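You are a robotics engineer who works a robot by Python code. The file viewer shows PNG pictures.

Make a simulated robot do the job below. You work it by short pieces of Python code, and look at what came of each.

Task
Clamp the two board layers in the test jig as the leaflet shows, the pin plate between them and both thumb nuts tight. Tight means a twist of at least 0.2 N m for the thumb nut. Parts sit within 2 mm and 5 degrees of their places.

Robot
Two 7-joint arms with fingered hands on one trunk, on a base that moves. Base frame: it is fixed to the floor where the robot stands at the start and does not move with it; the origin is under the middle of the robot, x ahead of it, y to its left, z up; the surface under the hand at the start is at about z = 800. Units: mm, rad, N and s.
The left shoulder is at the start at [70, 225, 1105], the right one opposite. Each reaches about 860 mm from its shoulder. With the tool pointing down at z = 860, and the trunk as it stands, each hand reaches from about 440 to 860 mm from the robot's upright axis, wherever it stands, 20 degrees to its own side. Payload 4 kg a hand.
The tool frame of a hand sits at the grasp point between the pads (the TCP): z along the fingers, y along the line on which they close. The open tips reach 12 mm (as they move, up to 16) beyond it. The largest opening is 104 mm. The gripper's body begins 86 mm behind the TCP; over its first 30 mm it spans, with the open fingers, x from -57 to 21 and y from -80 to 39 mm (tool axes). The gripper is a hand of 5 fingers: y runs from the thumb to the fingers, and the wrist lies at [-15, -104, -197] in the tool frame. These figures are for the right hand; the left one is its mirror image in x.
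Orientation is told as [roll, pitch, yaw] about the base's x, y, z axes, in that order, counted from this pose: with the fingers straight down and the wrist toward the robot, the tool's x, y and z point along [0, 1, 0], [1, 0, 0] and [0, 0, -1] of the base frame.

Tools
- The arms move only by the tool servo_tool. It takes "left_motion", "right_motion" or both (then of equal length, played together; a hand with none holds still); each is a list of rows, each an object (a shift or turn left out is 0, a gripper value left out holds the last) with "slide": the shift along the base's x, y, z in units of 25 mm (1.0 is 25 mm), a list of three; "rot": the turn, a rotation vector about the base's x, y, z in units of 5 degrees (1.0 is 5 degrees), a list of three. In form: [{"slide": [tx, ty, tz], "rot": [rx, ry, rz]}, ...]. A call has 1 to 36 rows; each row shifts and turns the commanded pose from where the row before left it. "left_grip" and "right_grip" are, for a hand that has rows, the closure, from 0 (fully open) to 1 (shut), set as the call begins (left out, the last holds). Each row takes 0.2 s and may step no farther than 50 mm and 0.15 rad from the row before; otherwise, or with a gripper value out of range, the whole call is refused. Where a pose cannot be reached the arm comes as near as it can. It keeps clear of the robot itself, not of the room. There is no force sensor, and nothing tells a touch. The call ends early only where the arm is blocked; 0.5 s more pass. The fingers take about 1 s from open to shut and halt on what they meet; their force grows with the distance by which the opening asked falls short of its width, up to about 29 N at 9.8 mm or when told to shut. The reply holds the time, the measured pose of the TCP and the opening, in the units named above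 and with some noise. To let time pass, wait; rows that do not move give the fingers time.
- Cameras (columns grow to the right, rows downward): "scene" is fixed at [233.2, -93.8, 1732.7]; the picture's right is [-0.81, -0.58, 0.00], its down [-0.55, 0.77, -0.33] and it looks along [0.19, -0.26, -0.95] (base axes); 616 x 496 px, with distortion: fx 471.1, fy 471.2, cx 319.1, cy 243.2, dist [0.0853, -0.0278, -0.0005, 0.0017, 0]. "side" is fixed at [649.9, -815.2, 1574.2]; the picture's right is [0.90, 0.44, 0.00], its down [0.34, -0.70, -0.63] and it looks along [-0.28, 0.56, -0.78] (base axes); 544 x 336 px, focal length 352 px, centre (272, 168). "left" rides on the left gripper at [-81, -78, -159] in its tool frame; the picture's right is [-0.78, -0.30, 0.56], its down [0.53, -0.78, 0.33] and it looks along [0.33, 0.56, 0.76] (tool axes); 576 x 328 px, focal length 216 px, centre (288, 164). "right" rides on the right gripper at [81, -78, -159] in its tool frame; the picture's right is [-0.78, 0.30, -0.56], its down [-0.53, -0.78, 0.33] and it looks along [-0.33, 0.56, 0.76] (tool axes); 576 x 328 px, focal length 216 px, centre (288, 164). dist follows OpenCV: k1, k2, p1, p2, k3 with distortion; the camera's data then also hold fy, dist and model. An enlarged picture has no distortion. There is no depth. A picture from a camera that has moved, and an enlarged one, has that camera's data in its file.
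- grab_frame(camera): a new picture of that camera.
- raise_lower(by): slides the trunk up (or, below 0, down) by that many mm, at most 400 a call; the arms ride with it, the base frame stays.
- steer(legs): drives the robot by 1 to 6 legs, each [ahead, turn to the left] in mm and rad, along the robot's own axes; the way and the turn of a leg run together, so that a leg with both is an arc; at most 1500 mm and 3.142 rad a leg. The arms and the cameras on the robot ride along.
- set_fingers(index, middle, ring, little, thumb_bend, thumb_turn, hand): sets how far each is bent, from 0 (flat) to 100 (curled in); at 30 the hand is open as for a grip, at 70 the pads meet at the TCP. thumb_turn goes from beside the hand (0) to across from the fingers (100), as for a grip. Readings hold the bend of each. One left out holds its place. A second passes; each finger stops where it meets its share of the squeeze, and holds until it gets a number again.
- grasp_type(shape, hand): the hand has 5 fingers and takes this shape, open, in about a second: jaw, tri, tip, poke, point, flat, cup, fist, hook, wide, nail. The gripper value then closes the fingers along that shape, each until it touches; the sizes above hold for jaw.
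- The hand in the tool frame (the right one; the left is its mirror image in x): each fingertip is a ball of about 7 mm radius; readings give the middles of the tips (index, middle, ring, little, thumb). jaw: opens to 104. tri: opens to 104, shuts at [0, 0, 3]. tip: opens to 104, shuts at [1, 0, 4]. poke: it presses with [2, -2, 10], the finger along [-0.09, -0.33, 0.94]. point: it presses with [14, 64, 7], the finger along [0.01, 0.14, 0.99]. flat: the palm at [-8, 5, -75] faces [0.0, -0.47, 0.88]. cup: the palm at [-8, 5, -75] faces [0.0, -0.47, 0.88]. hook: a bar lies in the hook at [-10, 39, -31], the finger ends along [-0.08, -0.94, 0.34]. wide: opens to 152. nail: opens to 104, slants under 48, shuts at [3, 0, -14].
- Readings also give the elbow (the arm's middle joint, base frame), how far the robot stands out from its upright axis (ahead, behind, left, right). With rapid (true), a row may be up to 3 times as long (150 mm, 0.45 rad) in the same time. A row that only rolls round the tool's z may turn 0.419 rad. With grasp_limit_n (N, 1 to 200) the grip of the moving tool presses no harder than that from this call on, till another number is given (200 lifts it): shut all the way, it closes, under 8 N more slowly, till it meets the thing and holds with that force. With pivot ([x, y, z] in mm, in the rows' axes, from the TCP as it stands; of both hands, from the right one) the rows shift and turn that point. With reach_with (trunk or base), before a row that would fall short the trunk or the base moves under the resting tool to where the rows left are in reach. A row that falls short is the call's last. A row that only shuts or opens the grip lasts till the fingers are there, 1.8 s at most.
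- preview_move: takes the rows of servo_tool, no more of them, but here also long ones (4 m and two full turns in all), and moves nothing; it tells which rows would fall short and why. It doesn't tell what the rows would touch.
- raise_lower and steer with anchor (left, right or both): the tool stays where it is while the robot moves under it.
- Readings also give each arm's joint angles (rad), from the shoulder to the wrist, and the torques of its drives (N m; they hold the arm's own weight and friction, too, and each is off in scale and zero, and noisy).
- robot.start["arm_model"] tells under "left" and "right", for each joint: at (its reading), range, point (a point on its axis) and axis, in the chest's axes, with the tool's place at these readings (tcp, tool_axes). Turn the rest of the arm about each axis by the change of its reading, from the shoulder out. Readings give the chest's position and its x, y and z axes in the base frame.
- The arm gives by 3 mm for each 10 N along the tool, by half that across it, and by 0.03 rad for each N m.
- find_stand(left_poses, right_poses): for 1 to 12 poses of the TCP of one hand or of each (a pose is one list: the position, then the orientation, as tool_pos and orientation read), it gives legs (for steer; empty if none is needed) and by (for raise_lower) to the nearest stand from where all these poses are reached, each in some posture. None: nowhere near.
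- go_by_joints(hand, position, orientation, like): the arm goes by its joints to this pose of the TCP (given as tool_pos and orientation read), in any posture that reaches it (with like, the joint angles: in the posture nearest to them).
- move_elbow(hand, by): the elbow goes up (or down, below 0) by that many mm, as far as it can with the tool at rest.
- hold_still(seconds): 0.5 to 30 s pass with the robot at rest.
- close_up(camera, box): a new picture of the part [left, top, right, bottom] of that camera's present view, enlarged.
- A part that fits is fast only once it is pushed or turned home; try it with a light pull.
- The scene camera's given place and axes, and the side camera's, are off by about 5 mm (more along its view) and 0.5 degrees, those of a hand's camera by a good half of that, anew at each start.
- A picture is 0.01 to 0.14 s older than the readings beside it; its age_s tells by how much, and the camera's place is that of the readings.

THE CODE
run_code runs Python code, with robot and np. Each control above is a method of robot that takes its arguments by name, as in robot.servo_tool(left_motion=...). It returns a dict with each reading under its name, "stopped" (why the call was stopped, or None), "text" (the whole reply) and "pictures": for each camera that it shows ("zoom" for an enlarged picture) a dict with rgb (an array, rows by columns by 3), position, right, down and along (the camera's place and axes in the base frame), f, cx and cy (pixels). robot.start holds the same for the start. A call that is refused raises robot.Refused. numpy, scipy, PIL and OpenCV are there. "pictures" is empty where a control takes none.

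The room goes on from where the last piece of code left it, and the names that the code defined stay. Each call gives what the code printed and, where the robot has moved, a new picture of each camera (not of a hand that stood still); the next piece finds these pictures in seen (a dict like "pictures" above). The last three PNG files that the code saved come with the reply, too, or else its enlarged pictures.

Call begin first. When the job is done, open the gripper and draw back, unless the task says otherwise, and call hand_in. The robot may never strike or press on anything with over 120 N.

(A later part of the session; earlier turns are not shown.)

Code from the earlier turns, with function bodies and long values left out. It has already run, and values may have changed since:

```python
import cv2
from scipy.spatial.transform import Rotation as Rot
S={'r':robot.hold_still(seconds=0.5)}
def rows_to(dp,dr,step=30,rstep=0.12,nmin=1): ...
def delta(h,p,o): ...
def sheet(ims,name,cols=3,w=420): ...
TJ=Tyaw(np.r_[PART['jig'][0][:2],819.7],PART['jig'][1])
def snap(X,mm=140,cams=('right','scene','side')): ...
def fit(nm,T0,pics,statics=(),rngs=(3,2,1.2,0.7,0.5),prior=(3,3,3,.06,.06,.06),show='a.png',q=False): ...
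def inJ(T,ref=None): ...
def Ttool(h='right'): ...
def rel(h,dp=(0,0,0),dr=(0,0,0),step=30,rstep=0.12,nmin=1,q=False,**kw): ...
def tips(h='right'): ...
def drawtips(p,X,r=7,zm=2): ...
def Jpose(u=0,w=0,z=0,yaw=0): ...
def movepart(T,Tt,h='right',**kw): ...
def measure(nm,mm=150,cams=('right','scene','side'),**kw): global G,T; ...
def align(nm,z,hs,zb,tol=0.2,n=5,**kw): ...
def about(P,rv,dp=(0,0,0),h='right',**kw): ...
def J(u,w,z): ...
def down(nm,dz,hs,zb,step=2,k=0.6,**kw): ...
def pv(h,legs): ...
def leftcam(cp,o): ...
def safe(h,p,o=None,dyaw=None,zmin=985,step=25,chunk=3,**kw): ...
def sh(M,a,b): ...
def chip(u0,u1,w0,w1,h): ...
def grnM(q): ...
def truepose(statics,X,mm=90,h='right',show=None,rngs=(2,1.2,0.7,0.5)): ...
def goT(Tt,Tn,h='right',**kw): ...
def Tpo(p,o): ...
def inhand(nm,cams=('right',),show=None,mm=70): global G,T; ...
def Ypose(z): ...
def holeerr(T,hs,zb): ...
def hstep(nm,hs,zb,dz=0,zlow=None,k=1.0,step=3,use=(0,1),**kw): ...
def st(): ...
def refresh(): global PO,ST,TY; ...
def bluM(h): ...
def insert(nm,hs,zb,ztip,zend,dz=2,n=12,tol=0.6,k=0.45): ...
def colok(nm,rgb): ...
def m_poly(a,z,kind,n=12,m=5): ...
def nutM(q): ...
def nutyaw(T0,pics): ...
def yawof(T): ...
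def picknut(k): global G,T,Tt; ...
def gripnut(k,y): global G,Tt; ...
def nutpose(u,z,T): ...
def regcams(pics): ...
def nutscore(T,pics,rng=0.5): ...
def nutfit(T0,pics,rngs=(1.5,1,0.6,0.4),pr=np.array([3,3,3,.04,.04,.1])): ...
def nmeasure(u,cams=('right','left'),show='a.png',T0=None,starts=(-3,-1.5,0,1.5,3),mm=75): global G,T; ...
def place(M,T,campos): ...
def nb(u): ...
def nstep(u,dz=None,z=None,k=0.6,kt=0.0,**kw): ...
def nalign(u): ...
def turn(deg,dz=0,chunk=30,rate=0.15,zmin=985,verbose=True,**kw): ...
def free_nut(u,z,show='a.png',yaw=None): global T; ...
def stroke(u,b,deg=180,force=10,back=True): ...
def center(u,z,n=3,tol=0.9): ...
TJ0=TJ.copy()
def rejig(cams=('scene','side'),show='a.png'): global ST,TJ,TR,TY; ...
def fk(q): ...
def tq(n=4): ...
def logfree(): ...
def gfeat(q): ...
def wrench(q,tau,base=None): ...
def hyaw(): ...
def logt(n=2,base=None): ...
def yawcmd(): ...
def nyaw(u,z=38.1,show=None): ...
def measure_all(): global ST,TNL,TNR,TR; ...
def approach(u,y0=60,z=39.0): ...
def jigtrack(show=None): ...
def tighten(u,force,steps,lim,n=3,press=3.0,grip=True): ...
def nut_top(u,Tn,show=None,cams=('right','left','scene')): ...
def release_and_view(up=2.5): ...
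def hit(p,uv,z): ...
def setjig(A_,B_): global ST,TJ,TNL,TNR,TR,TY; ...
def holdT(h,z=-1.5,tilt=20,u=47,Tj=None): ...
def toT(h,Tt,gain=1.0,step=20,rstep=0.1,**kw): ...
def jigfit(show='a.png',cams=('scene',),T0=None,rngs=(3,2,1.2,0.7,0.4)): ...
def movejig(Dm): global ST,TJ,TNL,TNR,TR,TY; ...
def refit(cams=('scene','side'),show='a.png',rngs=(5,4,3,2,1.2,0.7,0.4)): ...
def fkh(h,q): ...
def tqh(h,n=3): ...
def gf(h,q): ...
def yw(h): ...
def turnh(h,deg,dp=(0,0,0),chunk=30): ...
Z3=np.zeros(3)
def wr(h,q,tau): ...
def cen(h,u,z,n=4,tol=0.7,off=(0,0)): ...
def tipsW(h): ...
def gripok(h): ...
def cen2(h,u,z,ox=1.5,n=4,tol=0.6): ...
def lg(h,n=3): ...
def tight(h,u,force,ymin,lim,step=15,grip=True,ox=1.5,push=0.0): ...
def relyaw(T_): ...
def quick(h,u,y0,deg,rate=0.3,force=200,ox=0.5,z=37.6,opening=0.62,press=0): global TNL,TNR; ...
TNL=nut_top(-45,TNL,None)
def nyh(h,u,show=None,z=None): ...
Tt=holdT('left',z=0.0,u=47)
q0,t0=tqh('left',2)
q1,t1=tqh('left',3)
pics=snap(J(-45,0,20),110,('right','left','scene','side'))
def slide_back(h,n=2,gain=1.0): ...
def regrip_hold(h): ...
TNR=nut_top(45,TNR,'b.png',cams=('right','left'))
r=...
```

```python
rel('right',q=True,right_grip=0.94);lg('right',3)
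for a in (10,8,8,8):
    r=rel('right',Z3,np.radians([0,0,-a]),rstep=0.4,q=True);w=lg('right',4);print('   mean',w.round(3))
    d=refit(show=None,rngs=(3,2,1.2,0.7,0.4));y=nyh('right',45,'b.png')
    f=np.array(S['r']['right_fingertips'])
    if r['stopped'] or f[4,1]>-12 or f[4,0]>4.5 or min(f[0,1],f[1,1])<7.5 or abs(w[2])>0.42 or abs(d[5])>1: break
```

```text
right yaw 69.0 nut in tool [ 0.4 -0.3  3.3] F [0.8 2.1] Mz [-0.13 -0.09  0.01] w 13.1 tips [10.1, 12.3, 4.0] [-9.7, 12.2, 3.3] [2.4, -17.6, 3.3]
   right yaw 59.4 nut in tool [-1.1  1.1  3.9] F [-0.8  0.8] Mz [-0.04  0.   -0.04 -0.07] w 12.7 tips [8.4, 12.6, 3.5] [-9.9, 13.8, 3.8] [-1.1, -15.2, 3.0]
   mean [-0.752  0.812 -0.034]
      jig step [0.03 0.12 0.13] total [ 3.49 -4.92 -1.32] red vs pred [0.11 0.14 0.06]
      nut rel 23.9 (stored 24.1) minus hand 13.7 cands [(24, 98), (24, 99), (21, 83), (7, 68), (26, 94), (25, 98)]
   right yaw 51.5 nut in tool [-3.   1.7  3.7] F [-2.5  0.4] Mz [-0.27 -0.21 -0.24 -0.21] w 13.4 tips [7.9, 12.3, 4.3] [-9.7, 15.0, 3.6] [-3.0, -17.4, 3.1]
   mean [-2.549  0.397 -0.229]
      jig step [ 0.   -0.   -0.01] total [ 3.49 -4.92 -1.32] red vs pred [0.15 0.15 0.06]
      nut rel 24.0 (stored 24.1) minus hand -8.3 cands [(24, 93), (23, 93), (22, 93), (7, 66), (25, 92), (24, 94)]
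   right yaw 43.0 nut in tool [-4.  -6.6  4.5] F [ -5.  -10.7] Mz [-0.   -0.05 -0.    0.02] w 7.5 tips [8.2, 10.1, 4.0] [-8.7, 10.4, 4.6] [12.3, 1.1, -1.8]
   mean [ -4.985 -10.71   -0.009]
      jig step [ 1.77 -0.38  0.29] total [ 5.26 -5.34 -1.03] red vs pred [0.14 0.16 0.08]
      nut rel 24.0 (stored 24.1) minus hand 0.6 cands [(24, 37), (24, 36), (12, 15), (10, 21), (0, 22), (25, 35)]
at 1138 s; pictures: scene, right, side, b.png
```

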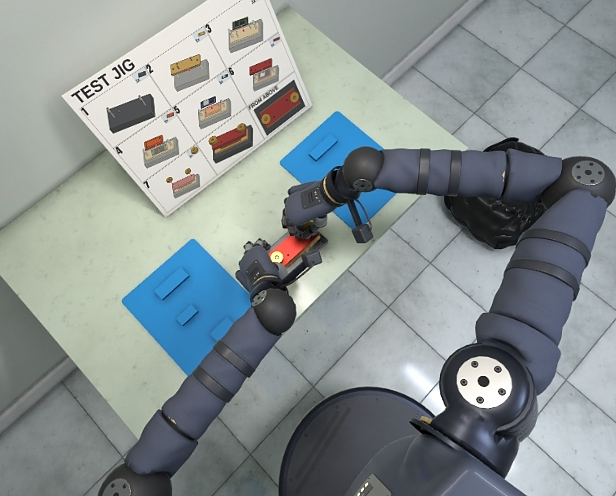

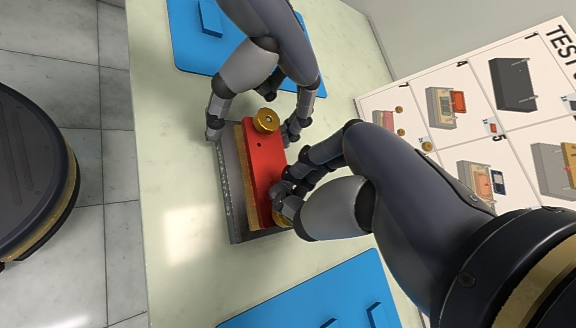

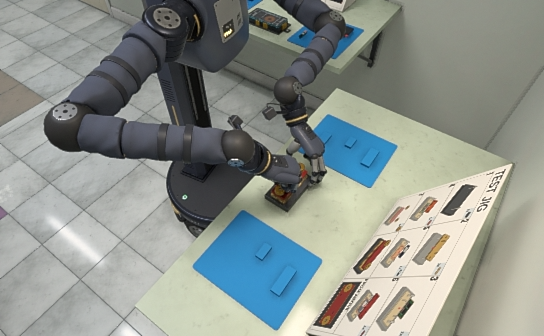

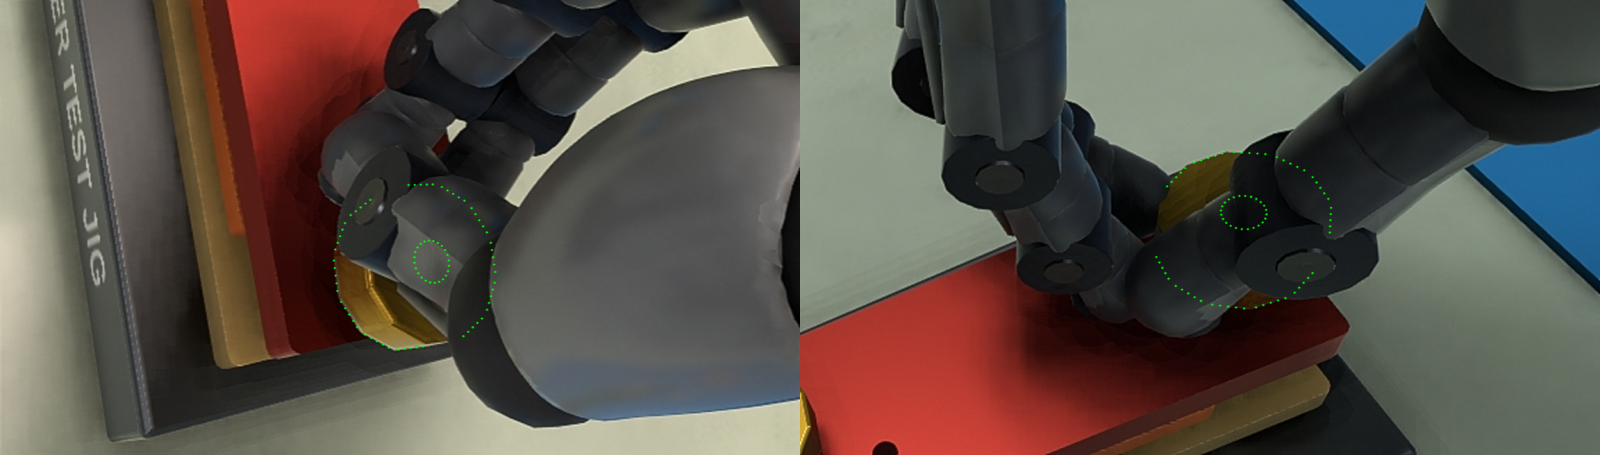

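```python
def unhook(h):
    T_=Ttool(h);f=np.array(S['r'][h+'_fingertips']);u=-45 if inJ(T_)[0]<0 else 45
    n=T_[:3,:3].T@(J(u,0,33.5)-T_[:3,3]);m=f[[0,1,4],:2].mean(0)-n[:2];m/=np.linalg.norm(m)
    rel(h,T_[:3,:2]@m*12+[0,0,3],q=True,step=4)
    rel(h,[0,0,25],q=True,step=8)
    rel(h,q=True,nmin=2,**{h+'_grip':0.6});S['r']=robot.hold_still(seconds=0.5)
    refit(show=None)
def setup(h,u,y0,z,ox):
    safe(h,J(u,0,62),[0,0,y0]);cen(h,u,57,n=2)
    rel(h,[0,0,-17],q=True,step=6)
    cen2(h,u,z,ox=ox,n=5,tol=0.5)
unhook('right')
print('nut abs yaw',yawof(TNR)%30)
setup('right',45,90+yawof(TNR)%30-4.7,37.6,0.2)
rel('right',q=True,right_grip=1.0,grasp_limit_n=29);lg('right',1)
if S['r']['right_width']>18: S['r']=robot.hold_still(seconds=0.5);lg('right',1)
r=rel('right',Z3,np.radians([0,0,-22]),rstep=0.4,q=True);w=lg('right',5);print('   mean',w.round(3))
d=refit(show=None,rngs=(3,2,1.2,0.7,0.4));y=nyh('right',45,'b.png')
```

```text
jig step [0.45 0.01 0.33] total [ 5.71 -5.34 -0.7 ] red vs pred [0.12 0.14 0.05]
nut abs yaw 13.961830225265999
right [450.4, -354.2, 882.9] [-0.23  0.   99.06] w 39.9 q [1.196, 1.269, -1.192, 1.614, 2.1, -1.489, -1.426] stop None t 1147.2
  elbows [[118, -552, 1091], [136, -547, 1092], [161, -545, 1080], [178, -536, 1075]]
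   centred, rest [ 1.2 -0.7  0.9]
   centred, rest [-1.9  0.8  0.4]
   right yaw 99.0 nut in tool [1.5 0.7 3.7] F [-0.6 -1.3] Mz [-0.03] w 19.9 tips [9.0, 16.3, 4.1] [-9.8, 15.7, 4.4] [0.1, -20.0, 2.3]
   right yaw 99.0 nut in tool [1.4 1.4 3.3] F [0.  1.1] Mz [0.05] w 16.1 tips [8.8, 15.0, 4.5] [-8.5, 15.1, 2.6] [-1.1, -16.4, 2.8]
   right yaw 76.9 nut in tool [ 2.2 -3.5  3.6] F [2.3 1.5] Mz [-0.   -0.1  -0.03 -0.07  0.05] w 9.1 tips [10.2, 9.7, 3.3] [-9.5, 1.2, -2.6] [1.9, 8.9, -7.1]
   mean [ 2.272  1.474 -0.03 ]
      jig step [ 2.48 -1.23  0.26] total [ 8.18 -6.6  -0.44] red vs pred [-0.69 -0.02 -0.05]
      nut rel 2.6 (stored 24.1) minus hand 5.8 cands [(25, 7), (18, 8), (12, 8), (7, 7), (3, 9), (29, 7)]
at 1158 s; pictures: scene, right, side, b.png
```

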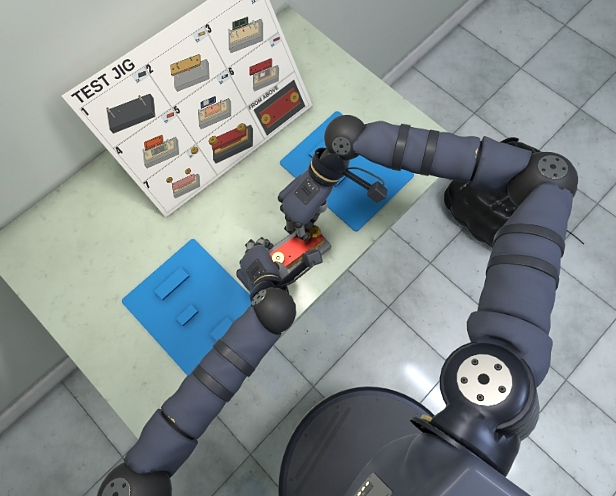

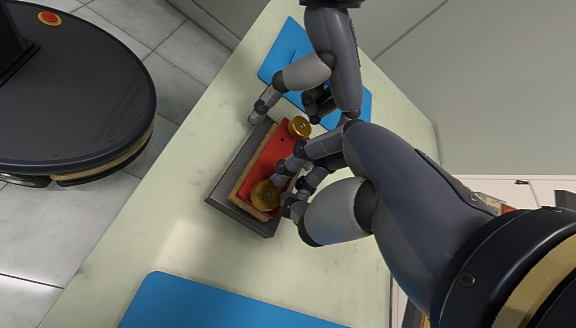

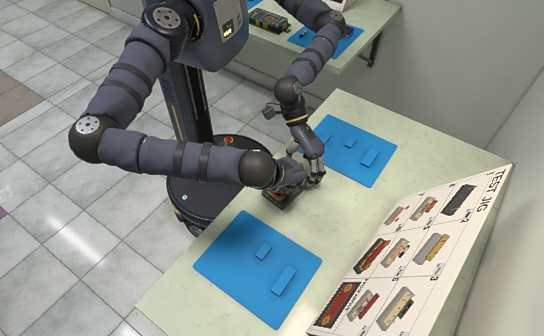

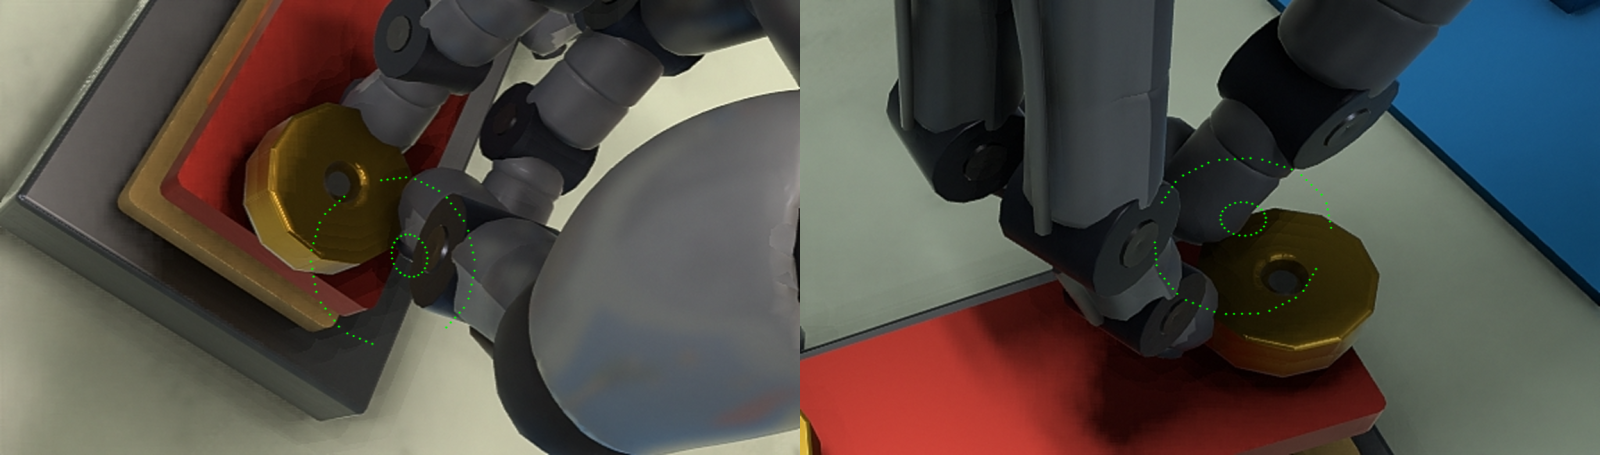

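```python
T_=Ttool('right')
rel('right',-T_[:3,0]*6+T_[:3,1]*2+[0,0,3],q=True,step=4)
rel('right',[0,0,30],q=True,step=8)
rel('right',right_grip=0.6,q=True,nmin=2)
safe('right',J(125,0,110),[0,0,40])
def locate(show='a.png'):
    p=snap(J(0,0,10),170,('scene',))[0];im=p['rgb'].astype(int)
    m=((im[...,0]>190)&(im[...,1]>150)&(im[...,2]<140)&(im[...,0]-im[...,2]>90)).astype(np.uint8)
    m=cv2.morphologyEx(m,cv2.MORPH_OPEN,np.ones((5,5),np.uint8));n,lab,st,c=cv2.connectedComponentsWithStats(m)
    P=[]
    for k in 1+np.argsort(-st[1:,4])[:2]:
        (x,y),rad=cv2.minEnclosingCircle(np.argwhere(lab==k)[:,::-1].astype(np.float32));P.append(hit(p,(x,y),TJ[2,3]+37.4))
    P.sort(key=lambda a:-a[1]);print('stud distance',np.linalg.norm(P[0]-P[1]))
    assert abs(np.linalg.norm(P[0]-P[1])-90)<2.5
    setjig(P[0],P[1]);return refit(show=show)
locate();print(inJ(Ttool('left')),S['r']['left_width'])
TNR=nut_top(45,TNR,'b.png');print(relyaw(TNR))
TNL=nut_top(-45,TNL,None);print(relyaw(TNL))
```

```text
right [433.8, -432.8, 930.6] [ 0.17  0.   40.28] w 41.2 q [1.133, 1.677, -1.112, 1.866, 1.969, -1.026, -0.599] stop None t 1165.7
  elbows [[115, -552, 1100], [81, -553, 1113], [58, -554, 1120]]
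stud distance 90.103233446209
      jig step [ 0.27 -0.11  0.06] total [  6.88 -12.97  -4.21] red vs pred [0.02 0.19 0.03]
[-48.141   0.773   0.458  -2.216 159.706   0.402] 61.0
   nut 45 yaw30 [10.9, 11.2, 11.3, 11.3, 11.4] [146. 146. 146. 146. 147.] z 37.93
25.128924118713087
   nut -45 yaw30 [6.1, 6.2, 6.2, 6.3, 6.4] [133. 134. 132. 132. 132.] z 37.89
19.844640832166704
at 1166 s; pictures: scene, right, side, a.png, b.png
```

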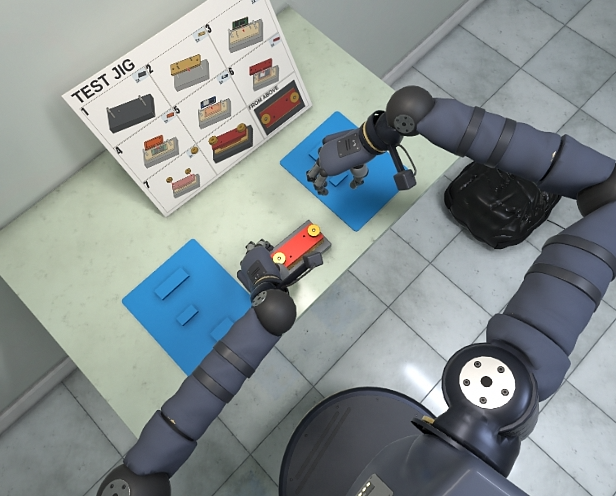

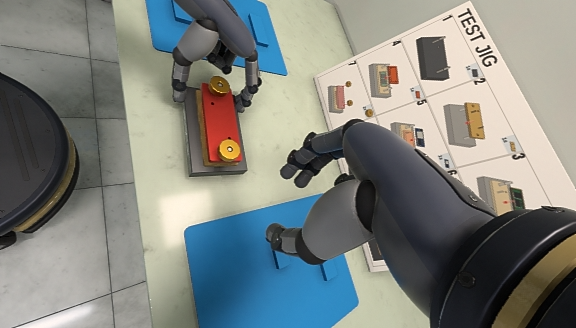

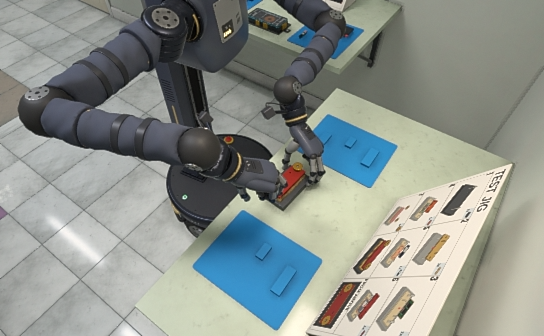

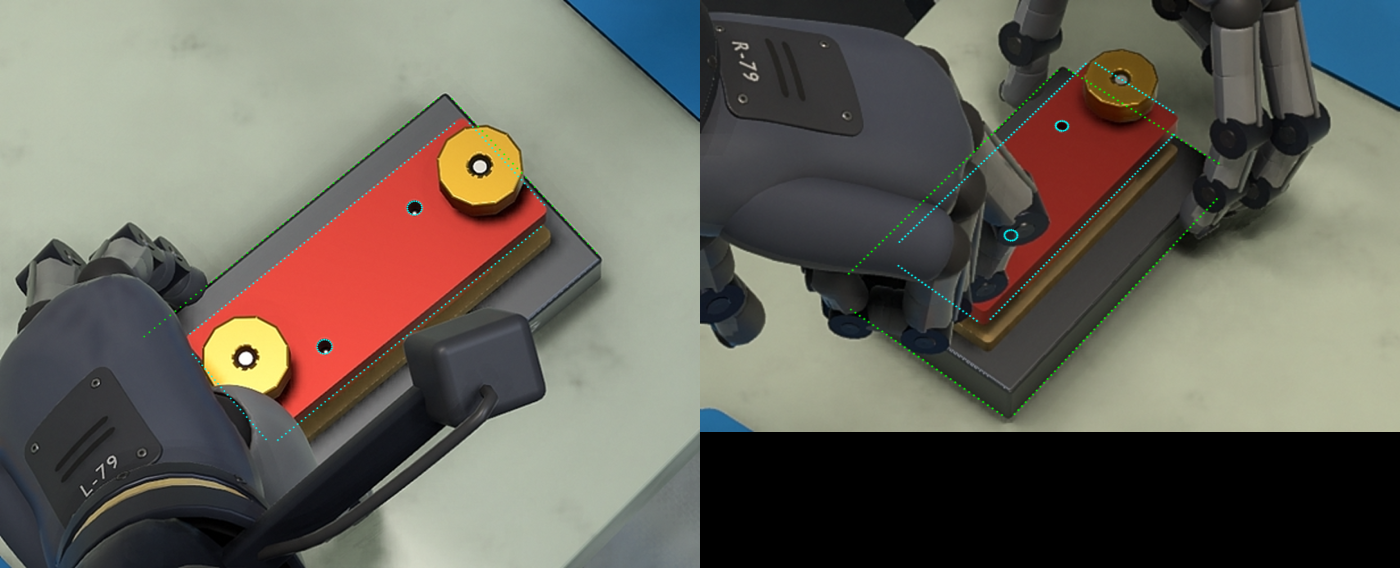

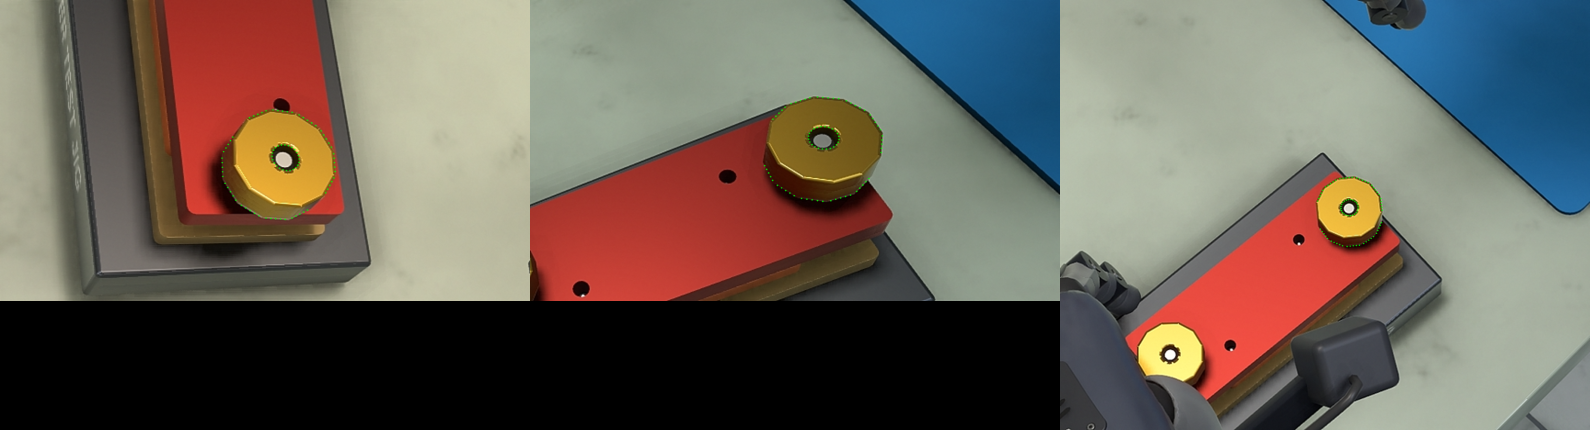

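```python
def slide_home(h,nmax=10):
    for i in range(nmax):
        t=inJ(TJ,TJ0)
        if np.hypot(*t[:2])<1.8 and abs(t[5])<1.2: break
        Dm=TJ0@np.linalg.inv(TJ);T0_=Ttool(h);Tt=Dm@T0_
        dp=(Tt[:3,3]-T0_[:3,3])*[1,1,0];dr=Rot.from_matrix(Dm[:3,:3]).as_rotvec()*[0,0,1]
        k=min(0.7,3.5/max(np.linalg.norm(dp),1e-6),np.radians(1.5)/max(np.linalg.norm(dr),1e-6))
        r=rel(h,dp*k,dr*k,step=2,rstep=0.02,q=True);refit(show=None)
        g=inJ(Ttool(h));print('      hand in jig',g[:4].round(1),r[h+'_width'])
        if r['stopped'] or abs(g[1])>6 or abs(abs(g[0])-46)>7: break
slide_home('left')
rel('left',q=True,left_grip=0.08);S['r']=robot.hold_still(seconds=0.7);print(S['r']['left_fingertips'],inJ(Ttool('left')))
refit()
```

```text
jig step [-0.11  0.36  0.29] total [  6.8  -12.6   -3.92] red vs pred [0.01 0.21 0.07]
      hand in jig [-48.3   1.9   0.3  -2.8] 61.0
      jig step [-2.24  4.37  2.  ] total [ 4.86 -8.09 -1.92] red vs pred [0.08 0.2  0.01]
      hand in jig [-47.9   1.6  -0.2  -1.8] 61.0
      jig step [-1.49  2.15  0.27] total [ 3.45 -5.9  -1.65] red vs pred [0.06 0.21 0.03]
      hand in jig [-47.3   2.2  -0.7  -2.8] 61.0
      jig step [-2.49  3.95  1.  ] total [ 1.07 -1.87 -0.64] red vs pred [0.13 0.2  0.  ]
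      hand in jig [-50.    3.1   0.5  -2.9] 61.0
      jig step [-0.79  1.07 -0.11] total [ 0.3  -0.8  -0.76] red vs pred [0.05 0.19 0.03]
      hand in jig [-49.    1.6   0.4  -3.8] 60.9
[[-9.1, 54.9, 4.1], [7.8, 54.8, 4.2], [25.1, -7.4, -55.4], [35.6, -7.6, -61.6], [0.2, -56.5, 2.3]] [-52.37    6.954   0.392  -5.369 159.882   0.657]
      jig step [-0.14  0.32  0.07] total [ 0.16 -0.48 -0.69] red vs pred [ 0.11  0.18 -0.06]
at 1172 s; pictures: scene, left, side, a.png
```

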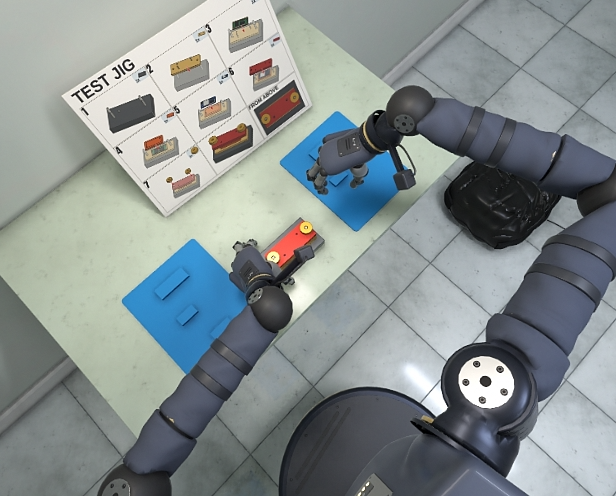

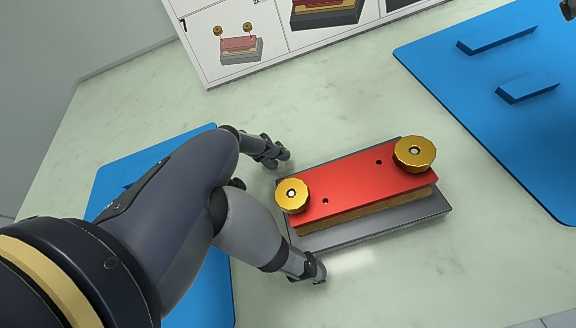

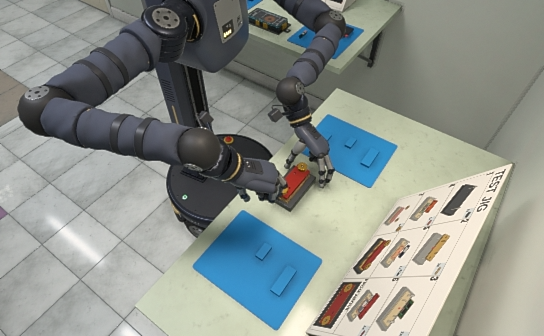

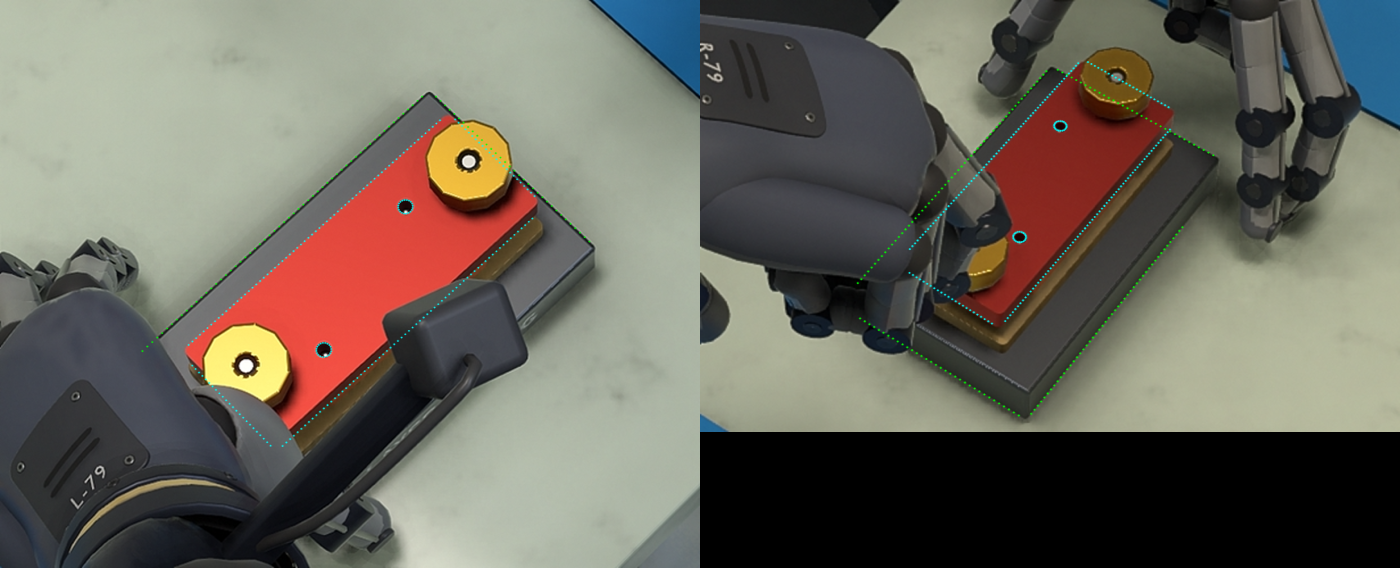

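```python
rel('left',[0,0,80],q=True,step=12)
safe('left',J(-90,0,130),[0,0,-60])
S['r']=r=robot.grasp_type(shape='poke',hand='left');print(r['left_fingertips'],r['left_bend'],r['left_width'])
def pokeT(h,u,z,beta=30,w=0,dyaw=0):
    s=1 if h=='left' else -1;b=np.radians(beta)
    zt=np.array([s*np.sin(b),0,-np.cos(b)]);yt=np.array([s*np.cos(b),0,np.sin(b)]);R=Rot.from_rotvec([0,0,np.radians(dyaw)]).as_matrix()@np.c_[np.cross(yt,zt),yt,zt]
    tip=np.array(S['r'][h+'_fingertips'][0])
    H=np.eye(4);H[:3,:3]=R;H[:3,3]=np.array([u,w,z])-R@tip;return TJ@H
for dy in (0,15):
    Tt=pokeT('left',-12,31,dyaw=dy);dp,dr=delta('left',Tt[:3,3],Tt[:3,:3]);print(robot.preview_move(left_motion=rows_to(dp,dr,25,0.1,1))['text'])
Tt=pokeT('left',-20,90,dyaw=10)
ok=safe('left',Tt[:3,3],Tt[:3,:3],chunk=2)
```

```text
left [480.0, -216.4, 951.0] [ -0.17  -0.17 -59.87] w 93.8 q [1.602, -0.049, -1.482, 1.449, 1.288, -1.084, 0.518] stop None t 1177.8
  elbows [[394, 163, 1084], [399, 176, 1098], [401, 185, 1110], [397, 190, 1119]]
[[-2.1, 2.7, 4.1], [8.2, -3.3, -45.0], [24.7, -6.9, -50.6], [38.5, -9.5, -54.1], [-10.2, 2.3, -39.4]] [71.0, 92.0, 92.0, 92.0, 100.0, 94.0] 0.0
every row is in reach
left fingertips at the last pose, as now bent (base frame): [[464.0, -293.0, 850.0], [480.0, -266.0, 889.0], [497.0, -262.0, 892.0], [512.0, -260.0, 895.0], [459.0, -270.0, 886.0]]
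every row is in reach
left fingertips at the last pose, as now bent (base frame): [[464.0, -292.0, 851.0], [472.0, -262.0, 889.0], [488.0, -255.0, 892.0], [501.0, -248.0, 895.0], [453.0, -271.0, 886.0]]
left [468.7, -280.2, 911.4] [  0.17 -30.14 -90.13] w 0.0 q [1.215, -0.017, -1.339, 1.34, 1.639, -0.606, -0.513] stop None t 1182.7
  elbows [[403, 200, 1090], [397, 210, 1063], [388, 210, 1033], [380, 201, 993]]
at 1183 s; pictures: scene, left, side
```

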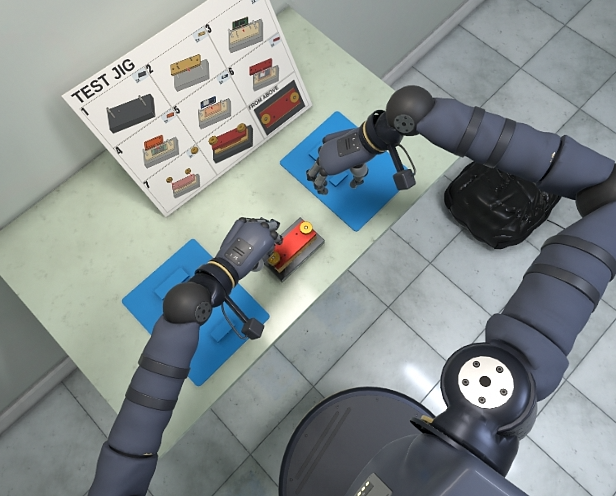

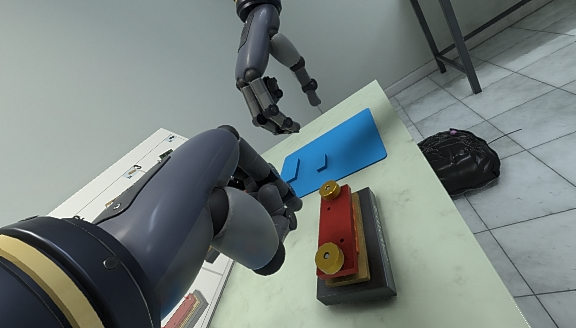

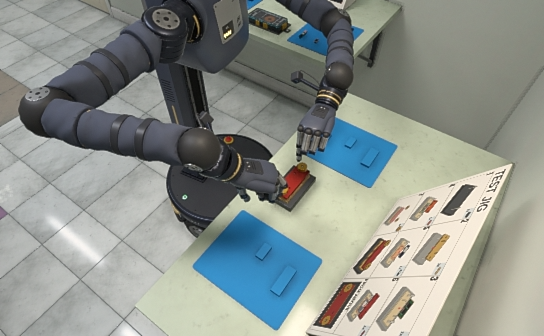

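```python
S['r']=r=robot.move_elbow(hand='left',by=80);print(r['left_elbow'],r['stopped'],r['left_joint angles'])
toT('left',pokeT('left',-12,65,beta=24,dyaw=10))
toT('left',pokeT('left',-12,44,beta=24,dyaw=10),step=8)
pics=snap(J(-25,0,40),130,('right','left','scene','side'))
sheet([p['rgb'] for p in pics],'a.png',cols=2,w=750)
```

```text
[398.9, 201.8, 1079.6] None [1.489, -0.005, -1.71, 1.34, 2.194, -0.325, -0.733]
   left err uwz [-0.8  0.2 -0.8] rot [ 0.   0.2 -0.1] elbow [ 400.  181. 1079.] w 0.0 stop None
   left err uwz [ 1.2 -0.6 -0. ] rot [ 0.   0.1 -0. ] elbow [ 390.  177. 1050.] w 0.0 stop None
at 1186 s; pictures: scene, left, side, a.png
```

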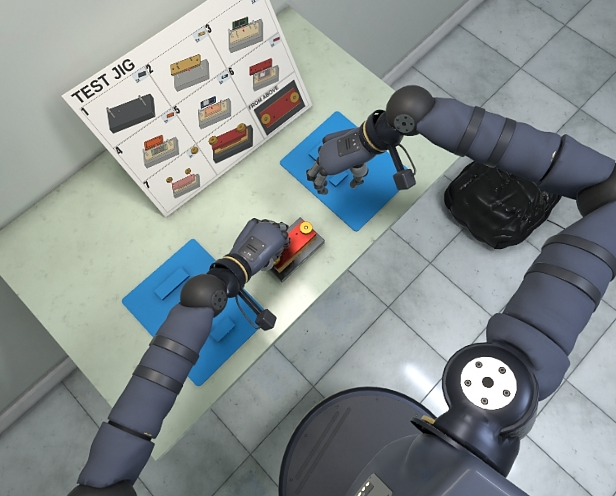

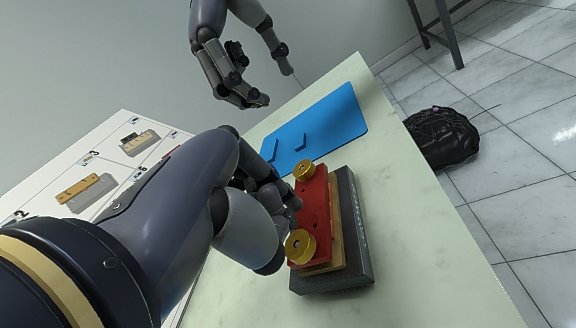

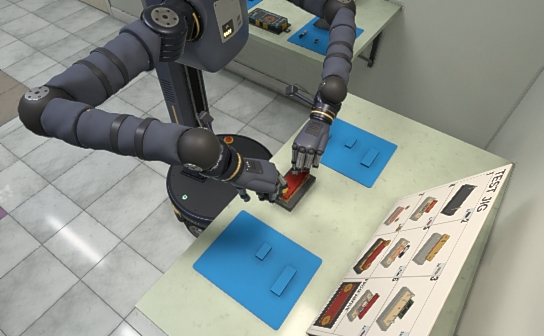

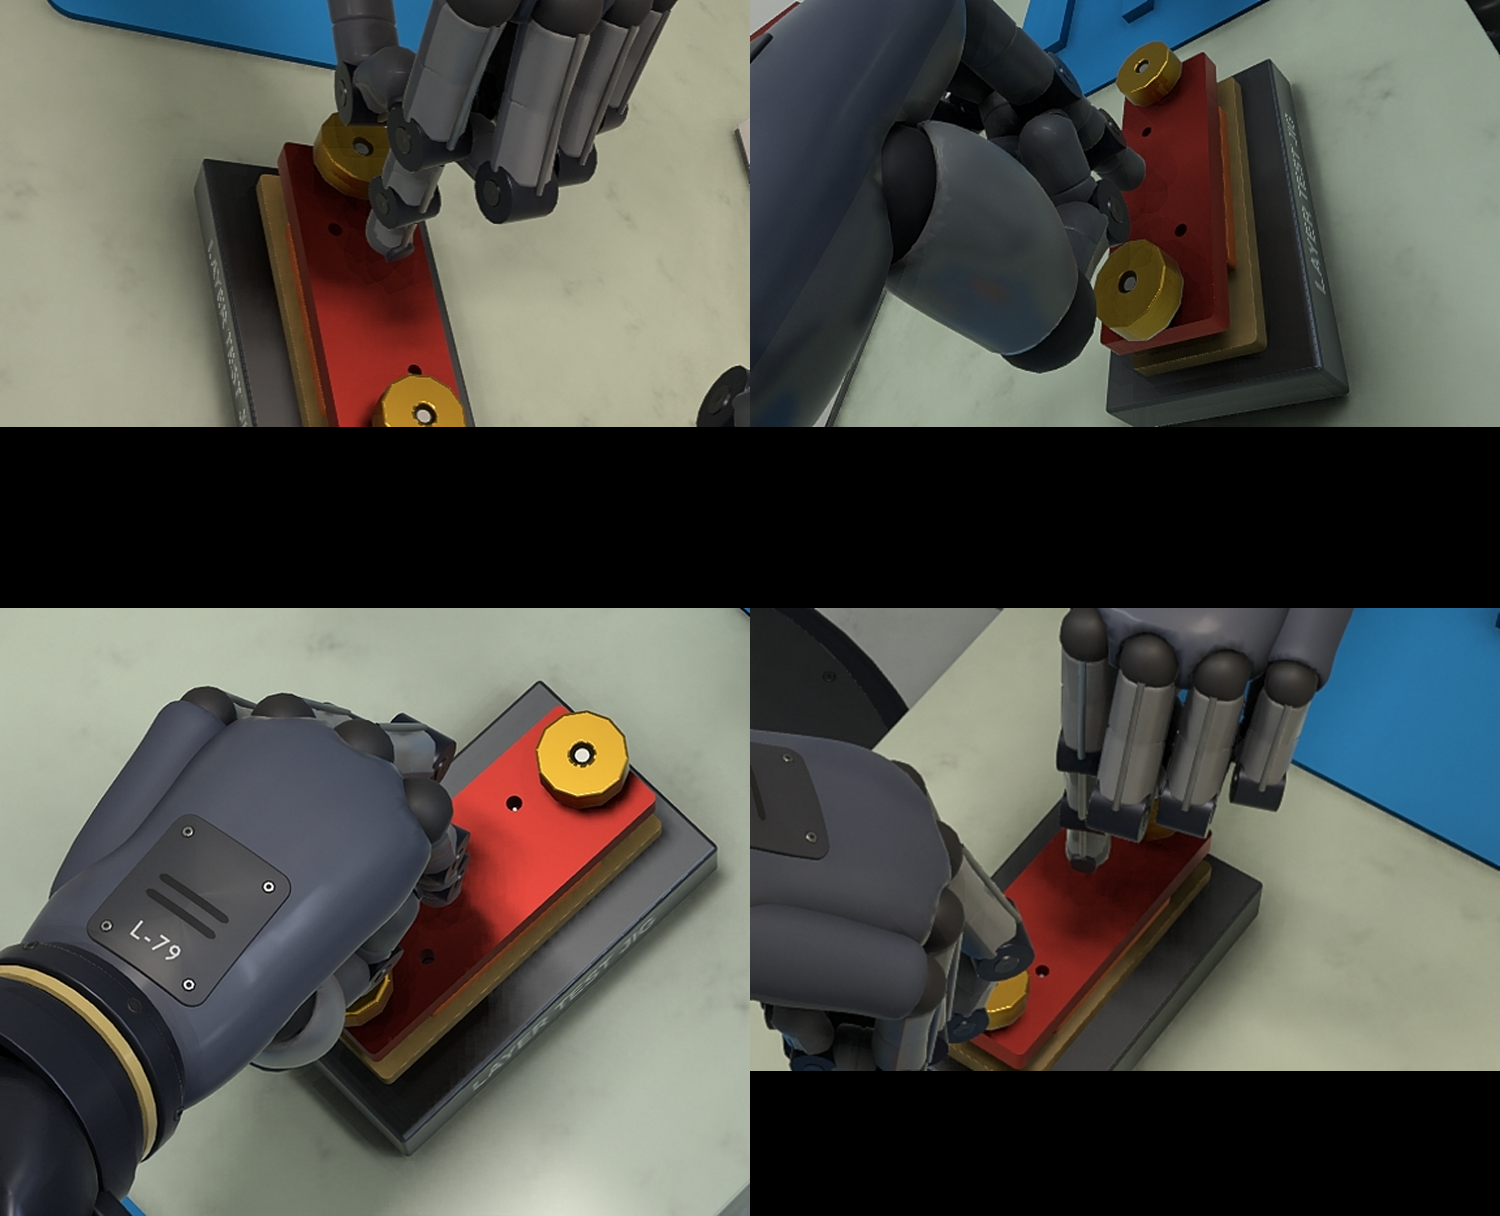

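```python
def ray(p,uv):
    d=np.array(p['along'])+np.array(p['right'])*(uv[0]-p['cx'])/p['f']+np.array(p['down'])*(uv[1]-p['cy'])/p['f'];return np.array(p['position']),d/np.linalg.norm(d)
def tri2(rs):
    A_=sum(np.eye(3)-np.outer(d,d) for o,d in rs);b=sum((np.eye(3)-np.outer(d,d))@o for o,d in rs);return np.linalg.solve(A_,b)
k=576/750
X=tri2([ray(pics[0],(345*k,97*k)),ray(pics[1],(362*k,205*k))]);thz=(np.linalg.inv(TJ)@np.r_[X,1])[:3];print('thumb joint',thz)
def force(h,q,dt):
    A,Pn,tcp,Rt=fkh(h,q);Jm=np.array([np.cross(A[j],(tcp-Pn[j])/1000) for j in range(7)]);wt=1/np.array([.5,.5,.4,.4,.1,.1,.1])
    return np.linalg.lstsq(Jm*wt[:,None],dt*wt,rcond=None)[0]
def tipJ(h):
    T_=Ttool(h);return (np.linalg.inv(TJ)@T_@np.r_[S['r'][h+'_fingertips'][0],1])[:3]
if thz[2]-14-10>39:
    toT('left',pokeT('left',-10,34,beta=24,dyaw=10),step=4)
    qb,tb=tqh('left',4);print(tipJ('left'))
    for i in range(8):
        r=rel('left',[0,0,-2.5],q=True,nmin=2);q,t=tqh('left',2);F=force('left',q,t-tb)
        print(i,'tip',tipJ('left').round(1),'tcp z',inJ(Ttool('left'))[2].round(1),'F',F.round(1),S['r']['left_fingertips'][0],np.round(r['left_elbow']))
        if r['stopped'] or np.linalg.norm(F)>30: break
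    refit()
```

```text
thumb joint [-39.9   -15.403  63.043]
   left err uwz [ 0.1  0.6 -0.8] rot [ 0.1  0.1 -0.2] elbow [ 388.  173. 1038.] w 0.0 stop None
[-9.797  0.554 33.372]
0 tip [-10.3  -0.8  32.7] tcp z 34.7 F [-0.5  0.3  0.4] [-2.1, 0.9, 2.6] [ 387.  175. 1034.]
1 tip [-10.4   0.3  30.7] tcp z 32.7 F [-0.1  0.3 -1.6] [-2.1, 0.9, 2.6] [ 387.  172. 1033.]
2 tip [-9.9 -0.7 31. ] tcp z 33.0 F [ 0.7 -0.3 -4.7] [-2.1, 0.9, 2.6] [ 390.  174. 1035.]
3 tip [-9.2 -0.  29.8] tcp z 31.8 F [ 0.8 -1.  -9.3] [-2.1, 0.9, 2.6] [ 387.  176. 1030.]
4 tip [-9.7  0.2 29.7] tcp z 31.7 F [  0.9  -2.6 -13.4] [-2.1, 0.9, 2.6] [ 386.  176. 1031.]
5 tip [-11.    0.5  30. ] tcp z 32.0 F [ -0.3  -2.5 -14.8] [-2.1, 0.9, 2.6] [ 386.  175. 1032.]
6 tip [-12.1  -0.6  30. ] tcp z 32.0 F [  0.5  -1.9 -18.1] [-2.1, 0.9, 2.6] [ 386.  174. 1028.]
7 tip [-12.2  -0.6  29.8] tcp z 31.8 F [  1.1  -5.2 -22.4] [-2.1, 0.9, 2.6] [ 384.  178. 1030.]
      jig step [-0.03  0.05 -0.05] total [ 0.13 -0.44 -0.74] red vs pred [ 0.26 -0.03  0.5 ]
at 1208 s; pictures: scene, left, side, a.png
```

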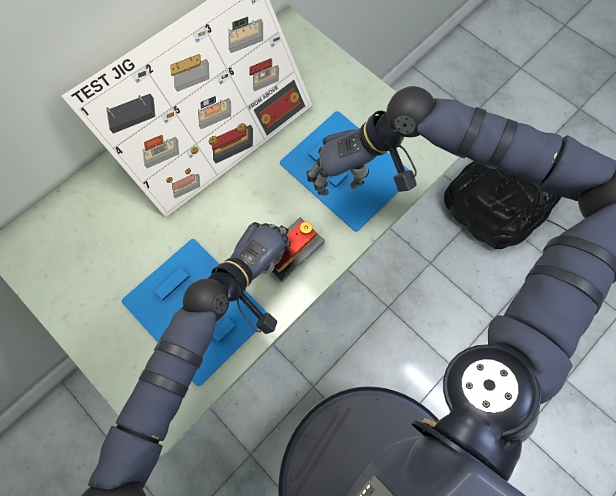

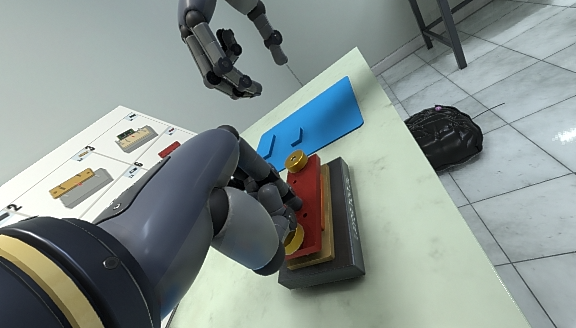

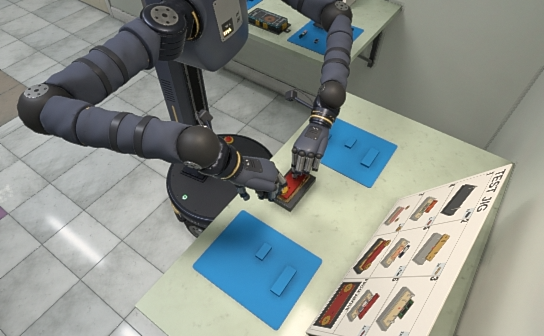

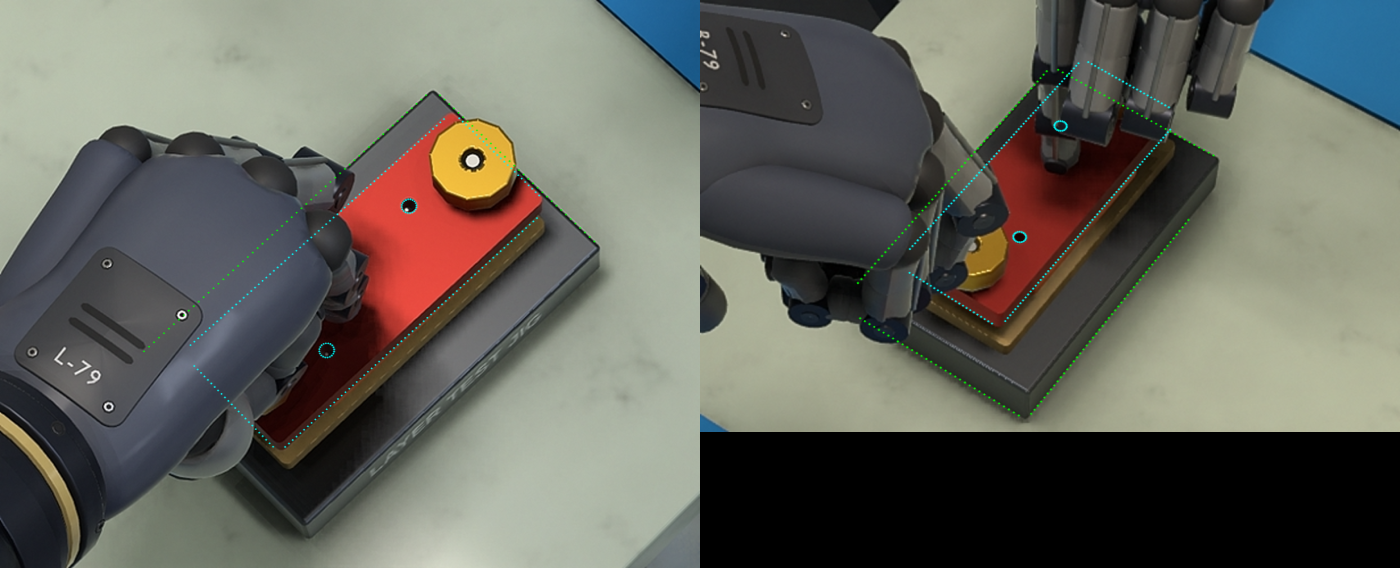

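```python
for i in range(4):
    r=rel('left',[0,0.6,-2.5],q=True,nmin=2);q,t=tqh('left',2);F=force('left',q,t-tb)
    print(i,'tip',tipJ('left').round(1),'tcp z',inJ(Ttool('left'))[2].round(1),'F',F.round(1),S['r']['left_fingertips'][0],np.round(r['left_elbow']),np.degrees(S['r']['left_orientation']).round(1))
    if r['stopped'] or np.linalg.norm(F)>34: break
safe('right',J(60,0,85),[0,0,45])
for y0 in (100,75,45,15,-15):
    dp,dr=delta('right',J(45,0,37.5),[0,0,y0]);print(y0,robot.preview_move(right_motion=rows_to(Z3,dr,25,0.1,1)+rows_to(dp,Z3,25,0.1,1))['text'].split('\n')[0])
pics=snap(J(0,0,35),130,('right','left','scene','side'))
sheet([p['rgb'] for p in pics],'a.png',cols=2,w=750)
```

```text
0 tip [-11.9   1.6  29.9] tcp z 31.9 F [  0.3  -5.1 -25.3] [-2.1, 0.9, 2.6] [ 387.  176. 1026.] [  0.2 -25.1 -90.1]
1 tip [-10.9  -1.   29. ] tcp z 31.0 F [  0.6  -4.8 -28.1] [-2.1, 0.9, 2.6] [ 387.  176. 1024.] [  0.2 -25.2 -90.1]
2 tip [-14.3  -1.1  28.5] tcp z 30.5 F [  0.6  -5.9 -32.4] [-2.1, 0.9, 2.6] [ 390.  178. 1023.] [  0.3 -25.6 -90.1]
3 tip [-14.4  -1.2  28.4] tcp z 30.4 F [  0.7  -6.6 -35.6] [-2.1, 0.9, 2.6] [ 386.  178. 1022.] [  0.3 -25.6 -90.2]
right [453.5, -368.2, 900.0] [ 0.    0.06 44.69] w 41.2 q [1.131, 1.541, -1.168, 1.934, 1.834, -0.955, -0.485] stop None t 1222.3
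  elbows [[76, -555, 1113], [99, -554, 1105]]
100 every row is in reach
75 every row is in reach
45 every row is in reach
15 every row is in reach
-15 every row is in reach
at 1226 s; pictures: scene, right, side, a.png
```

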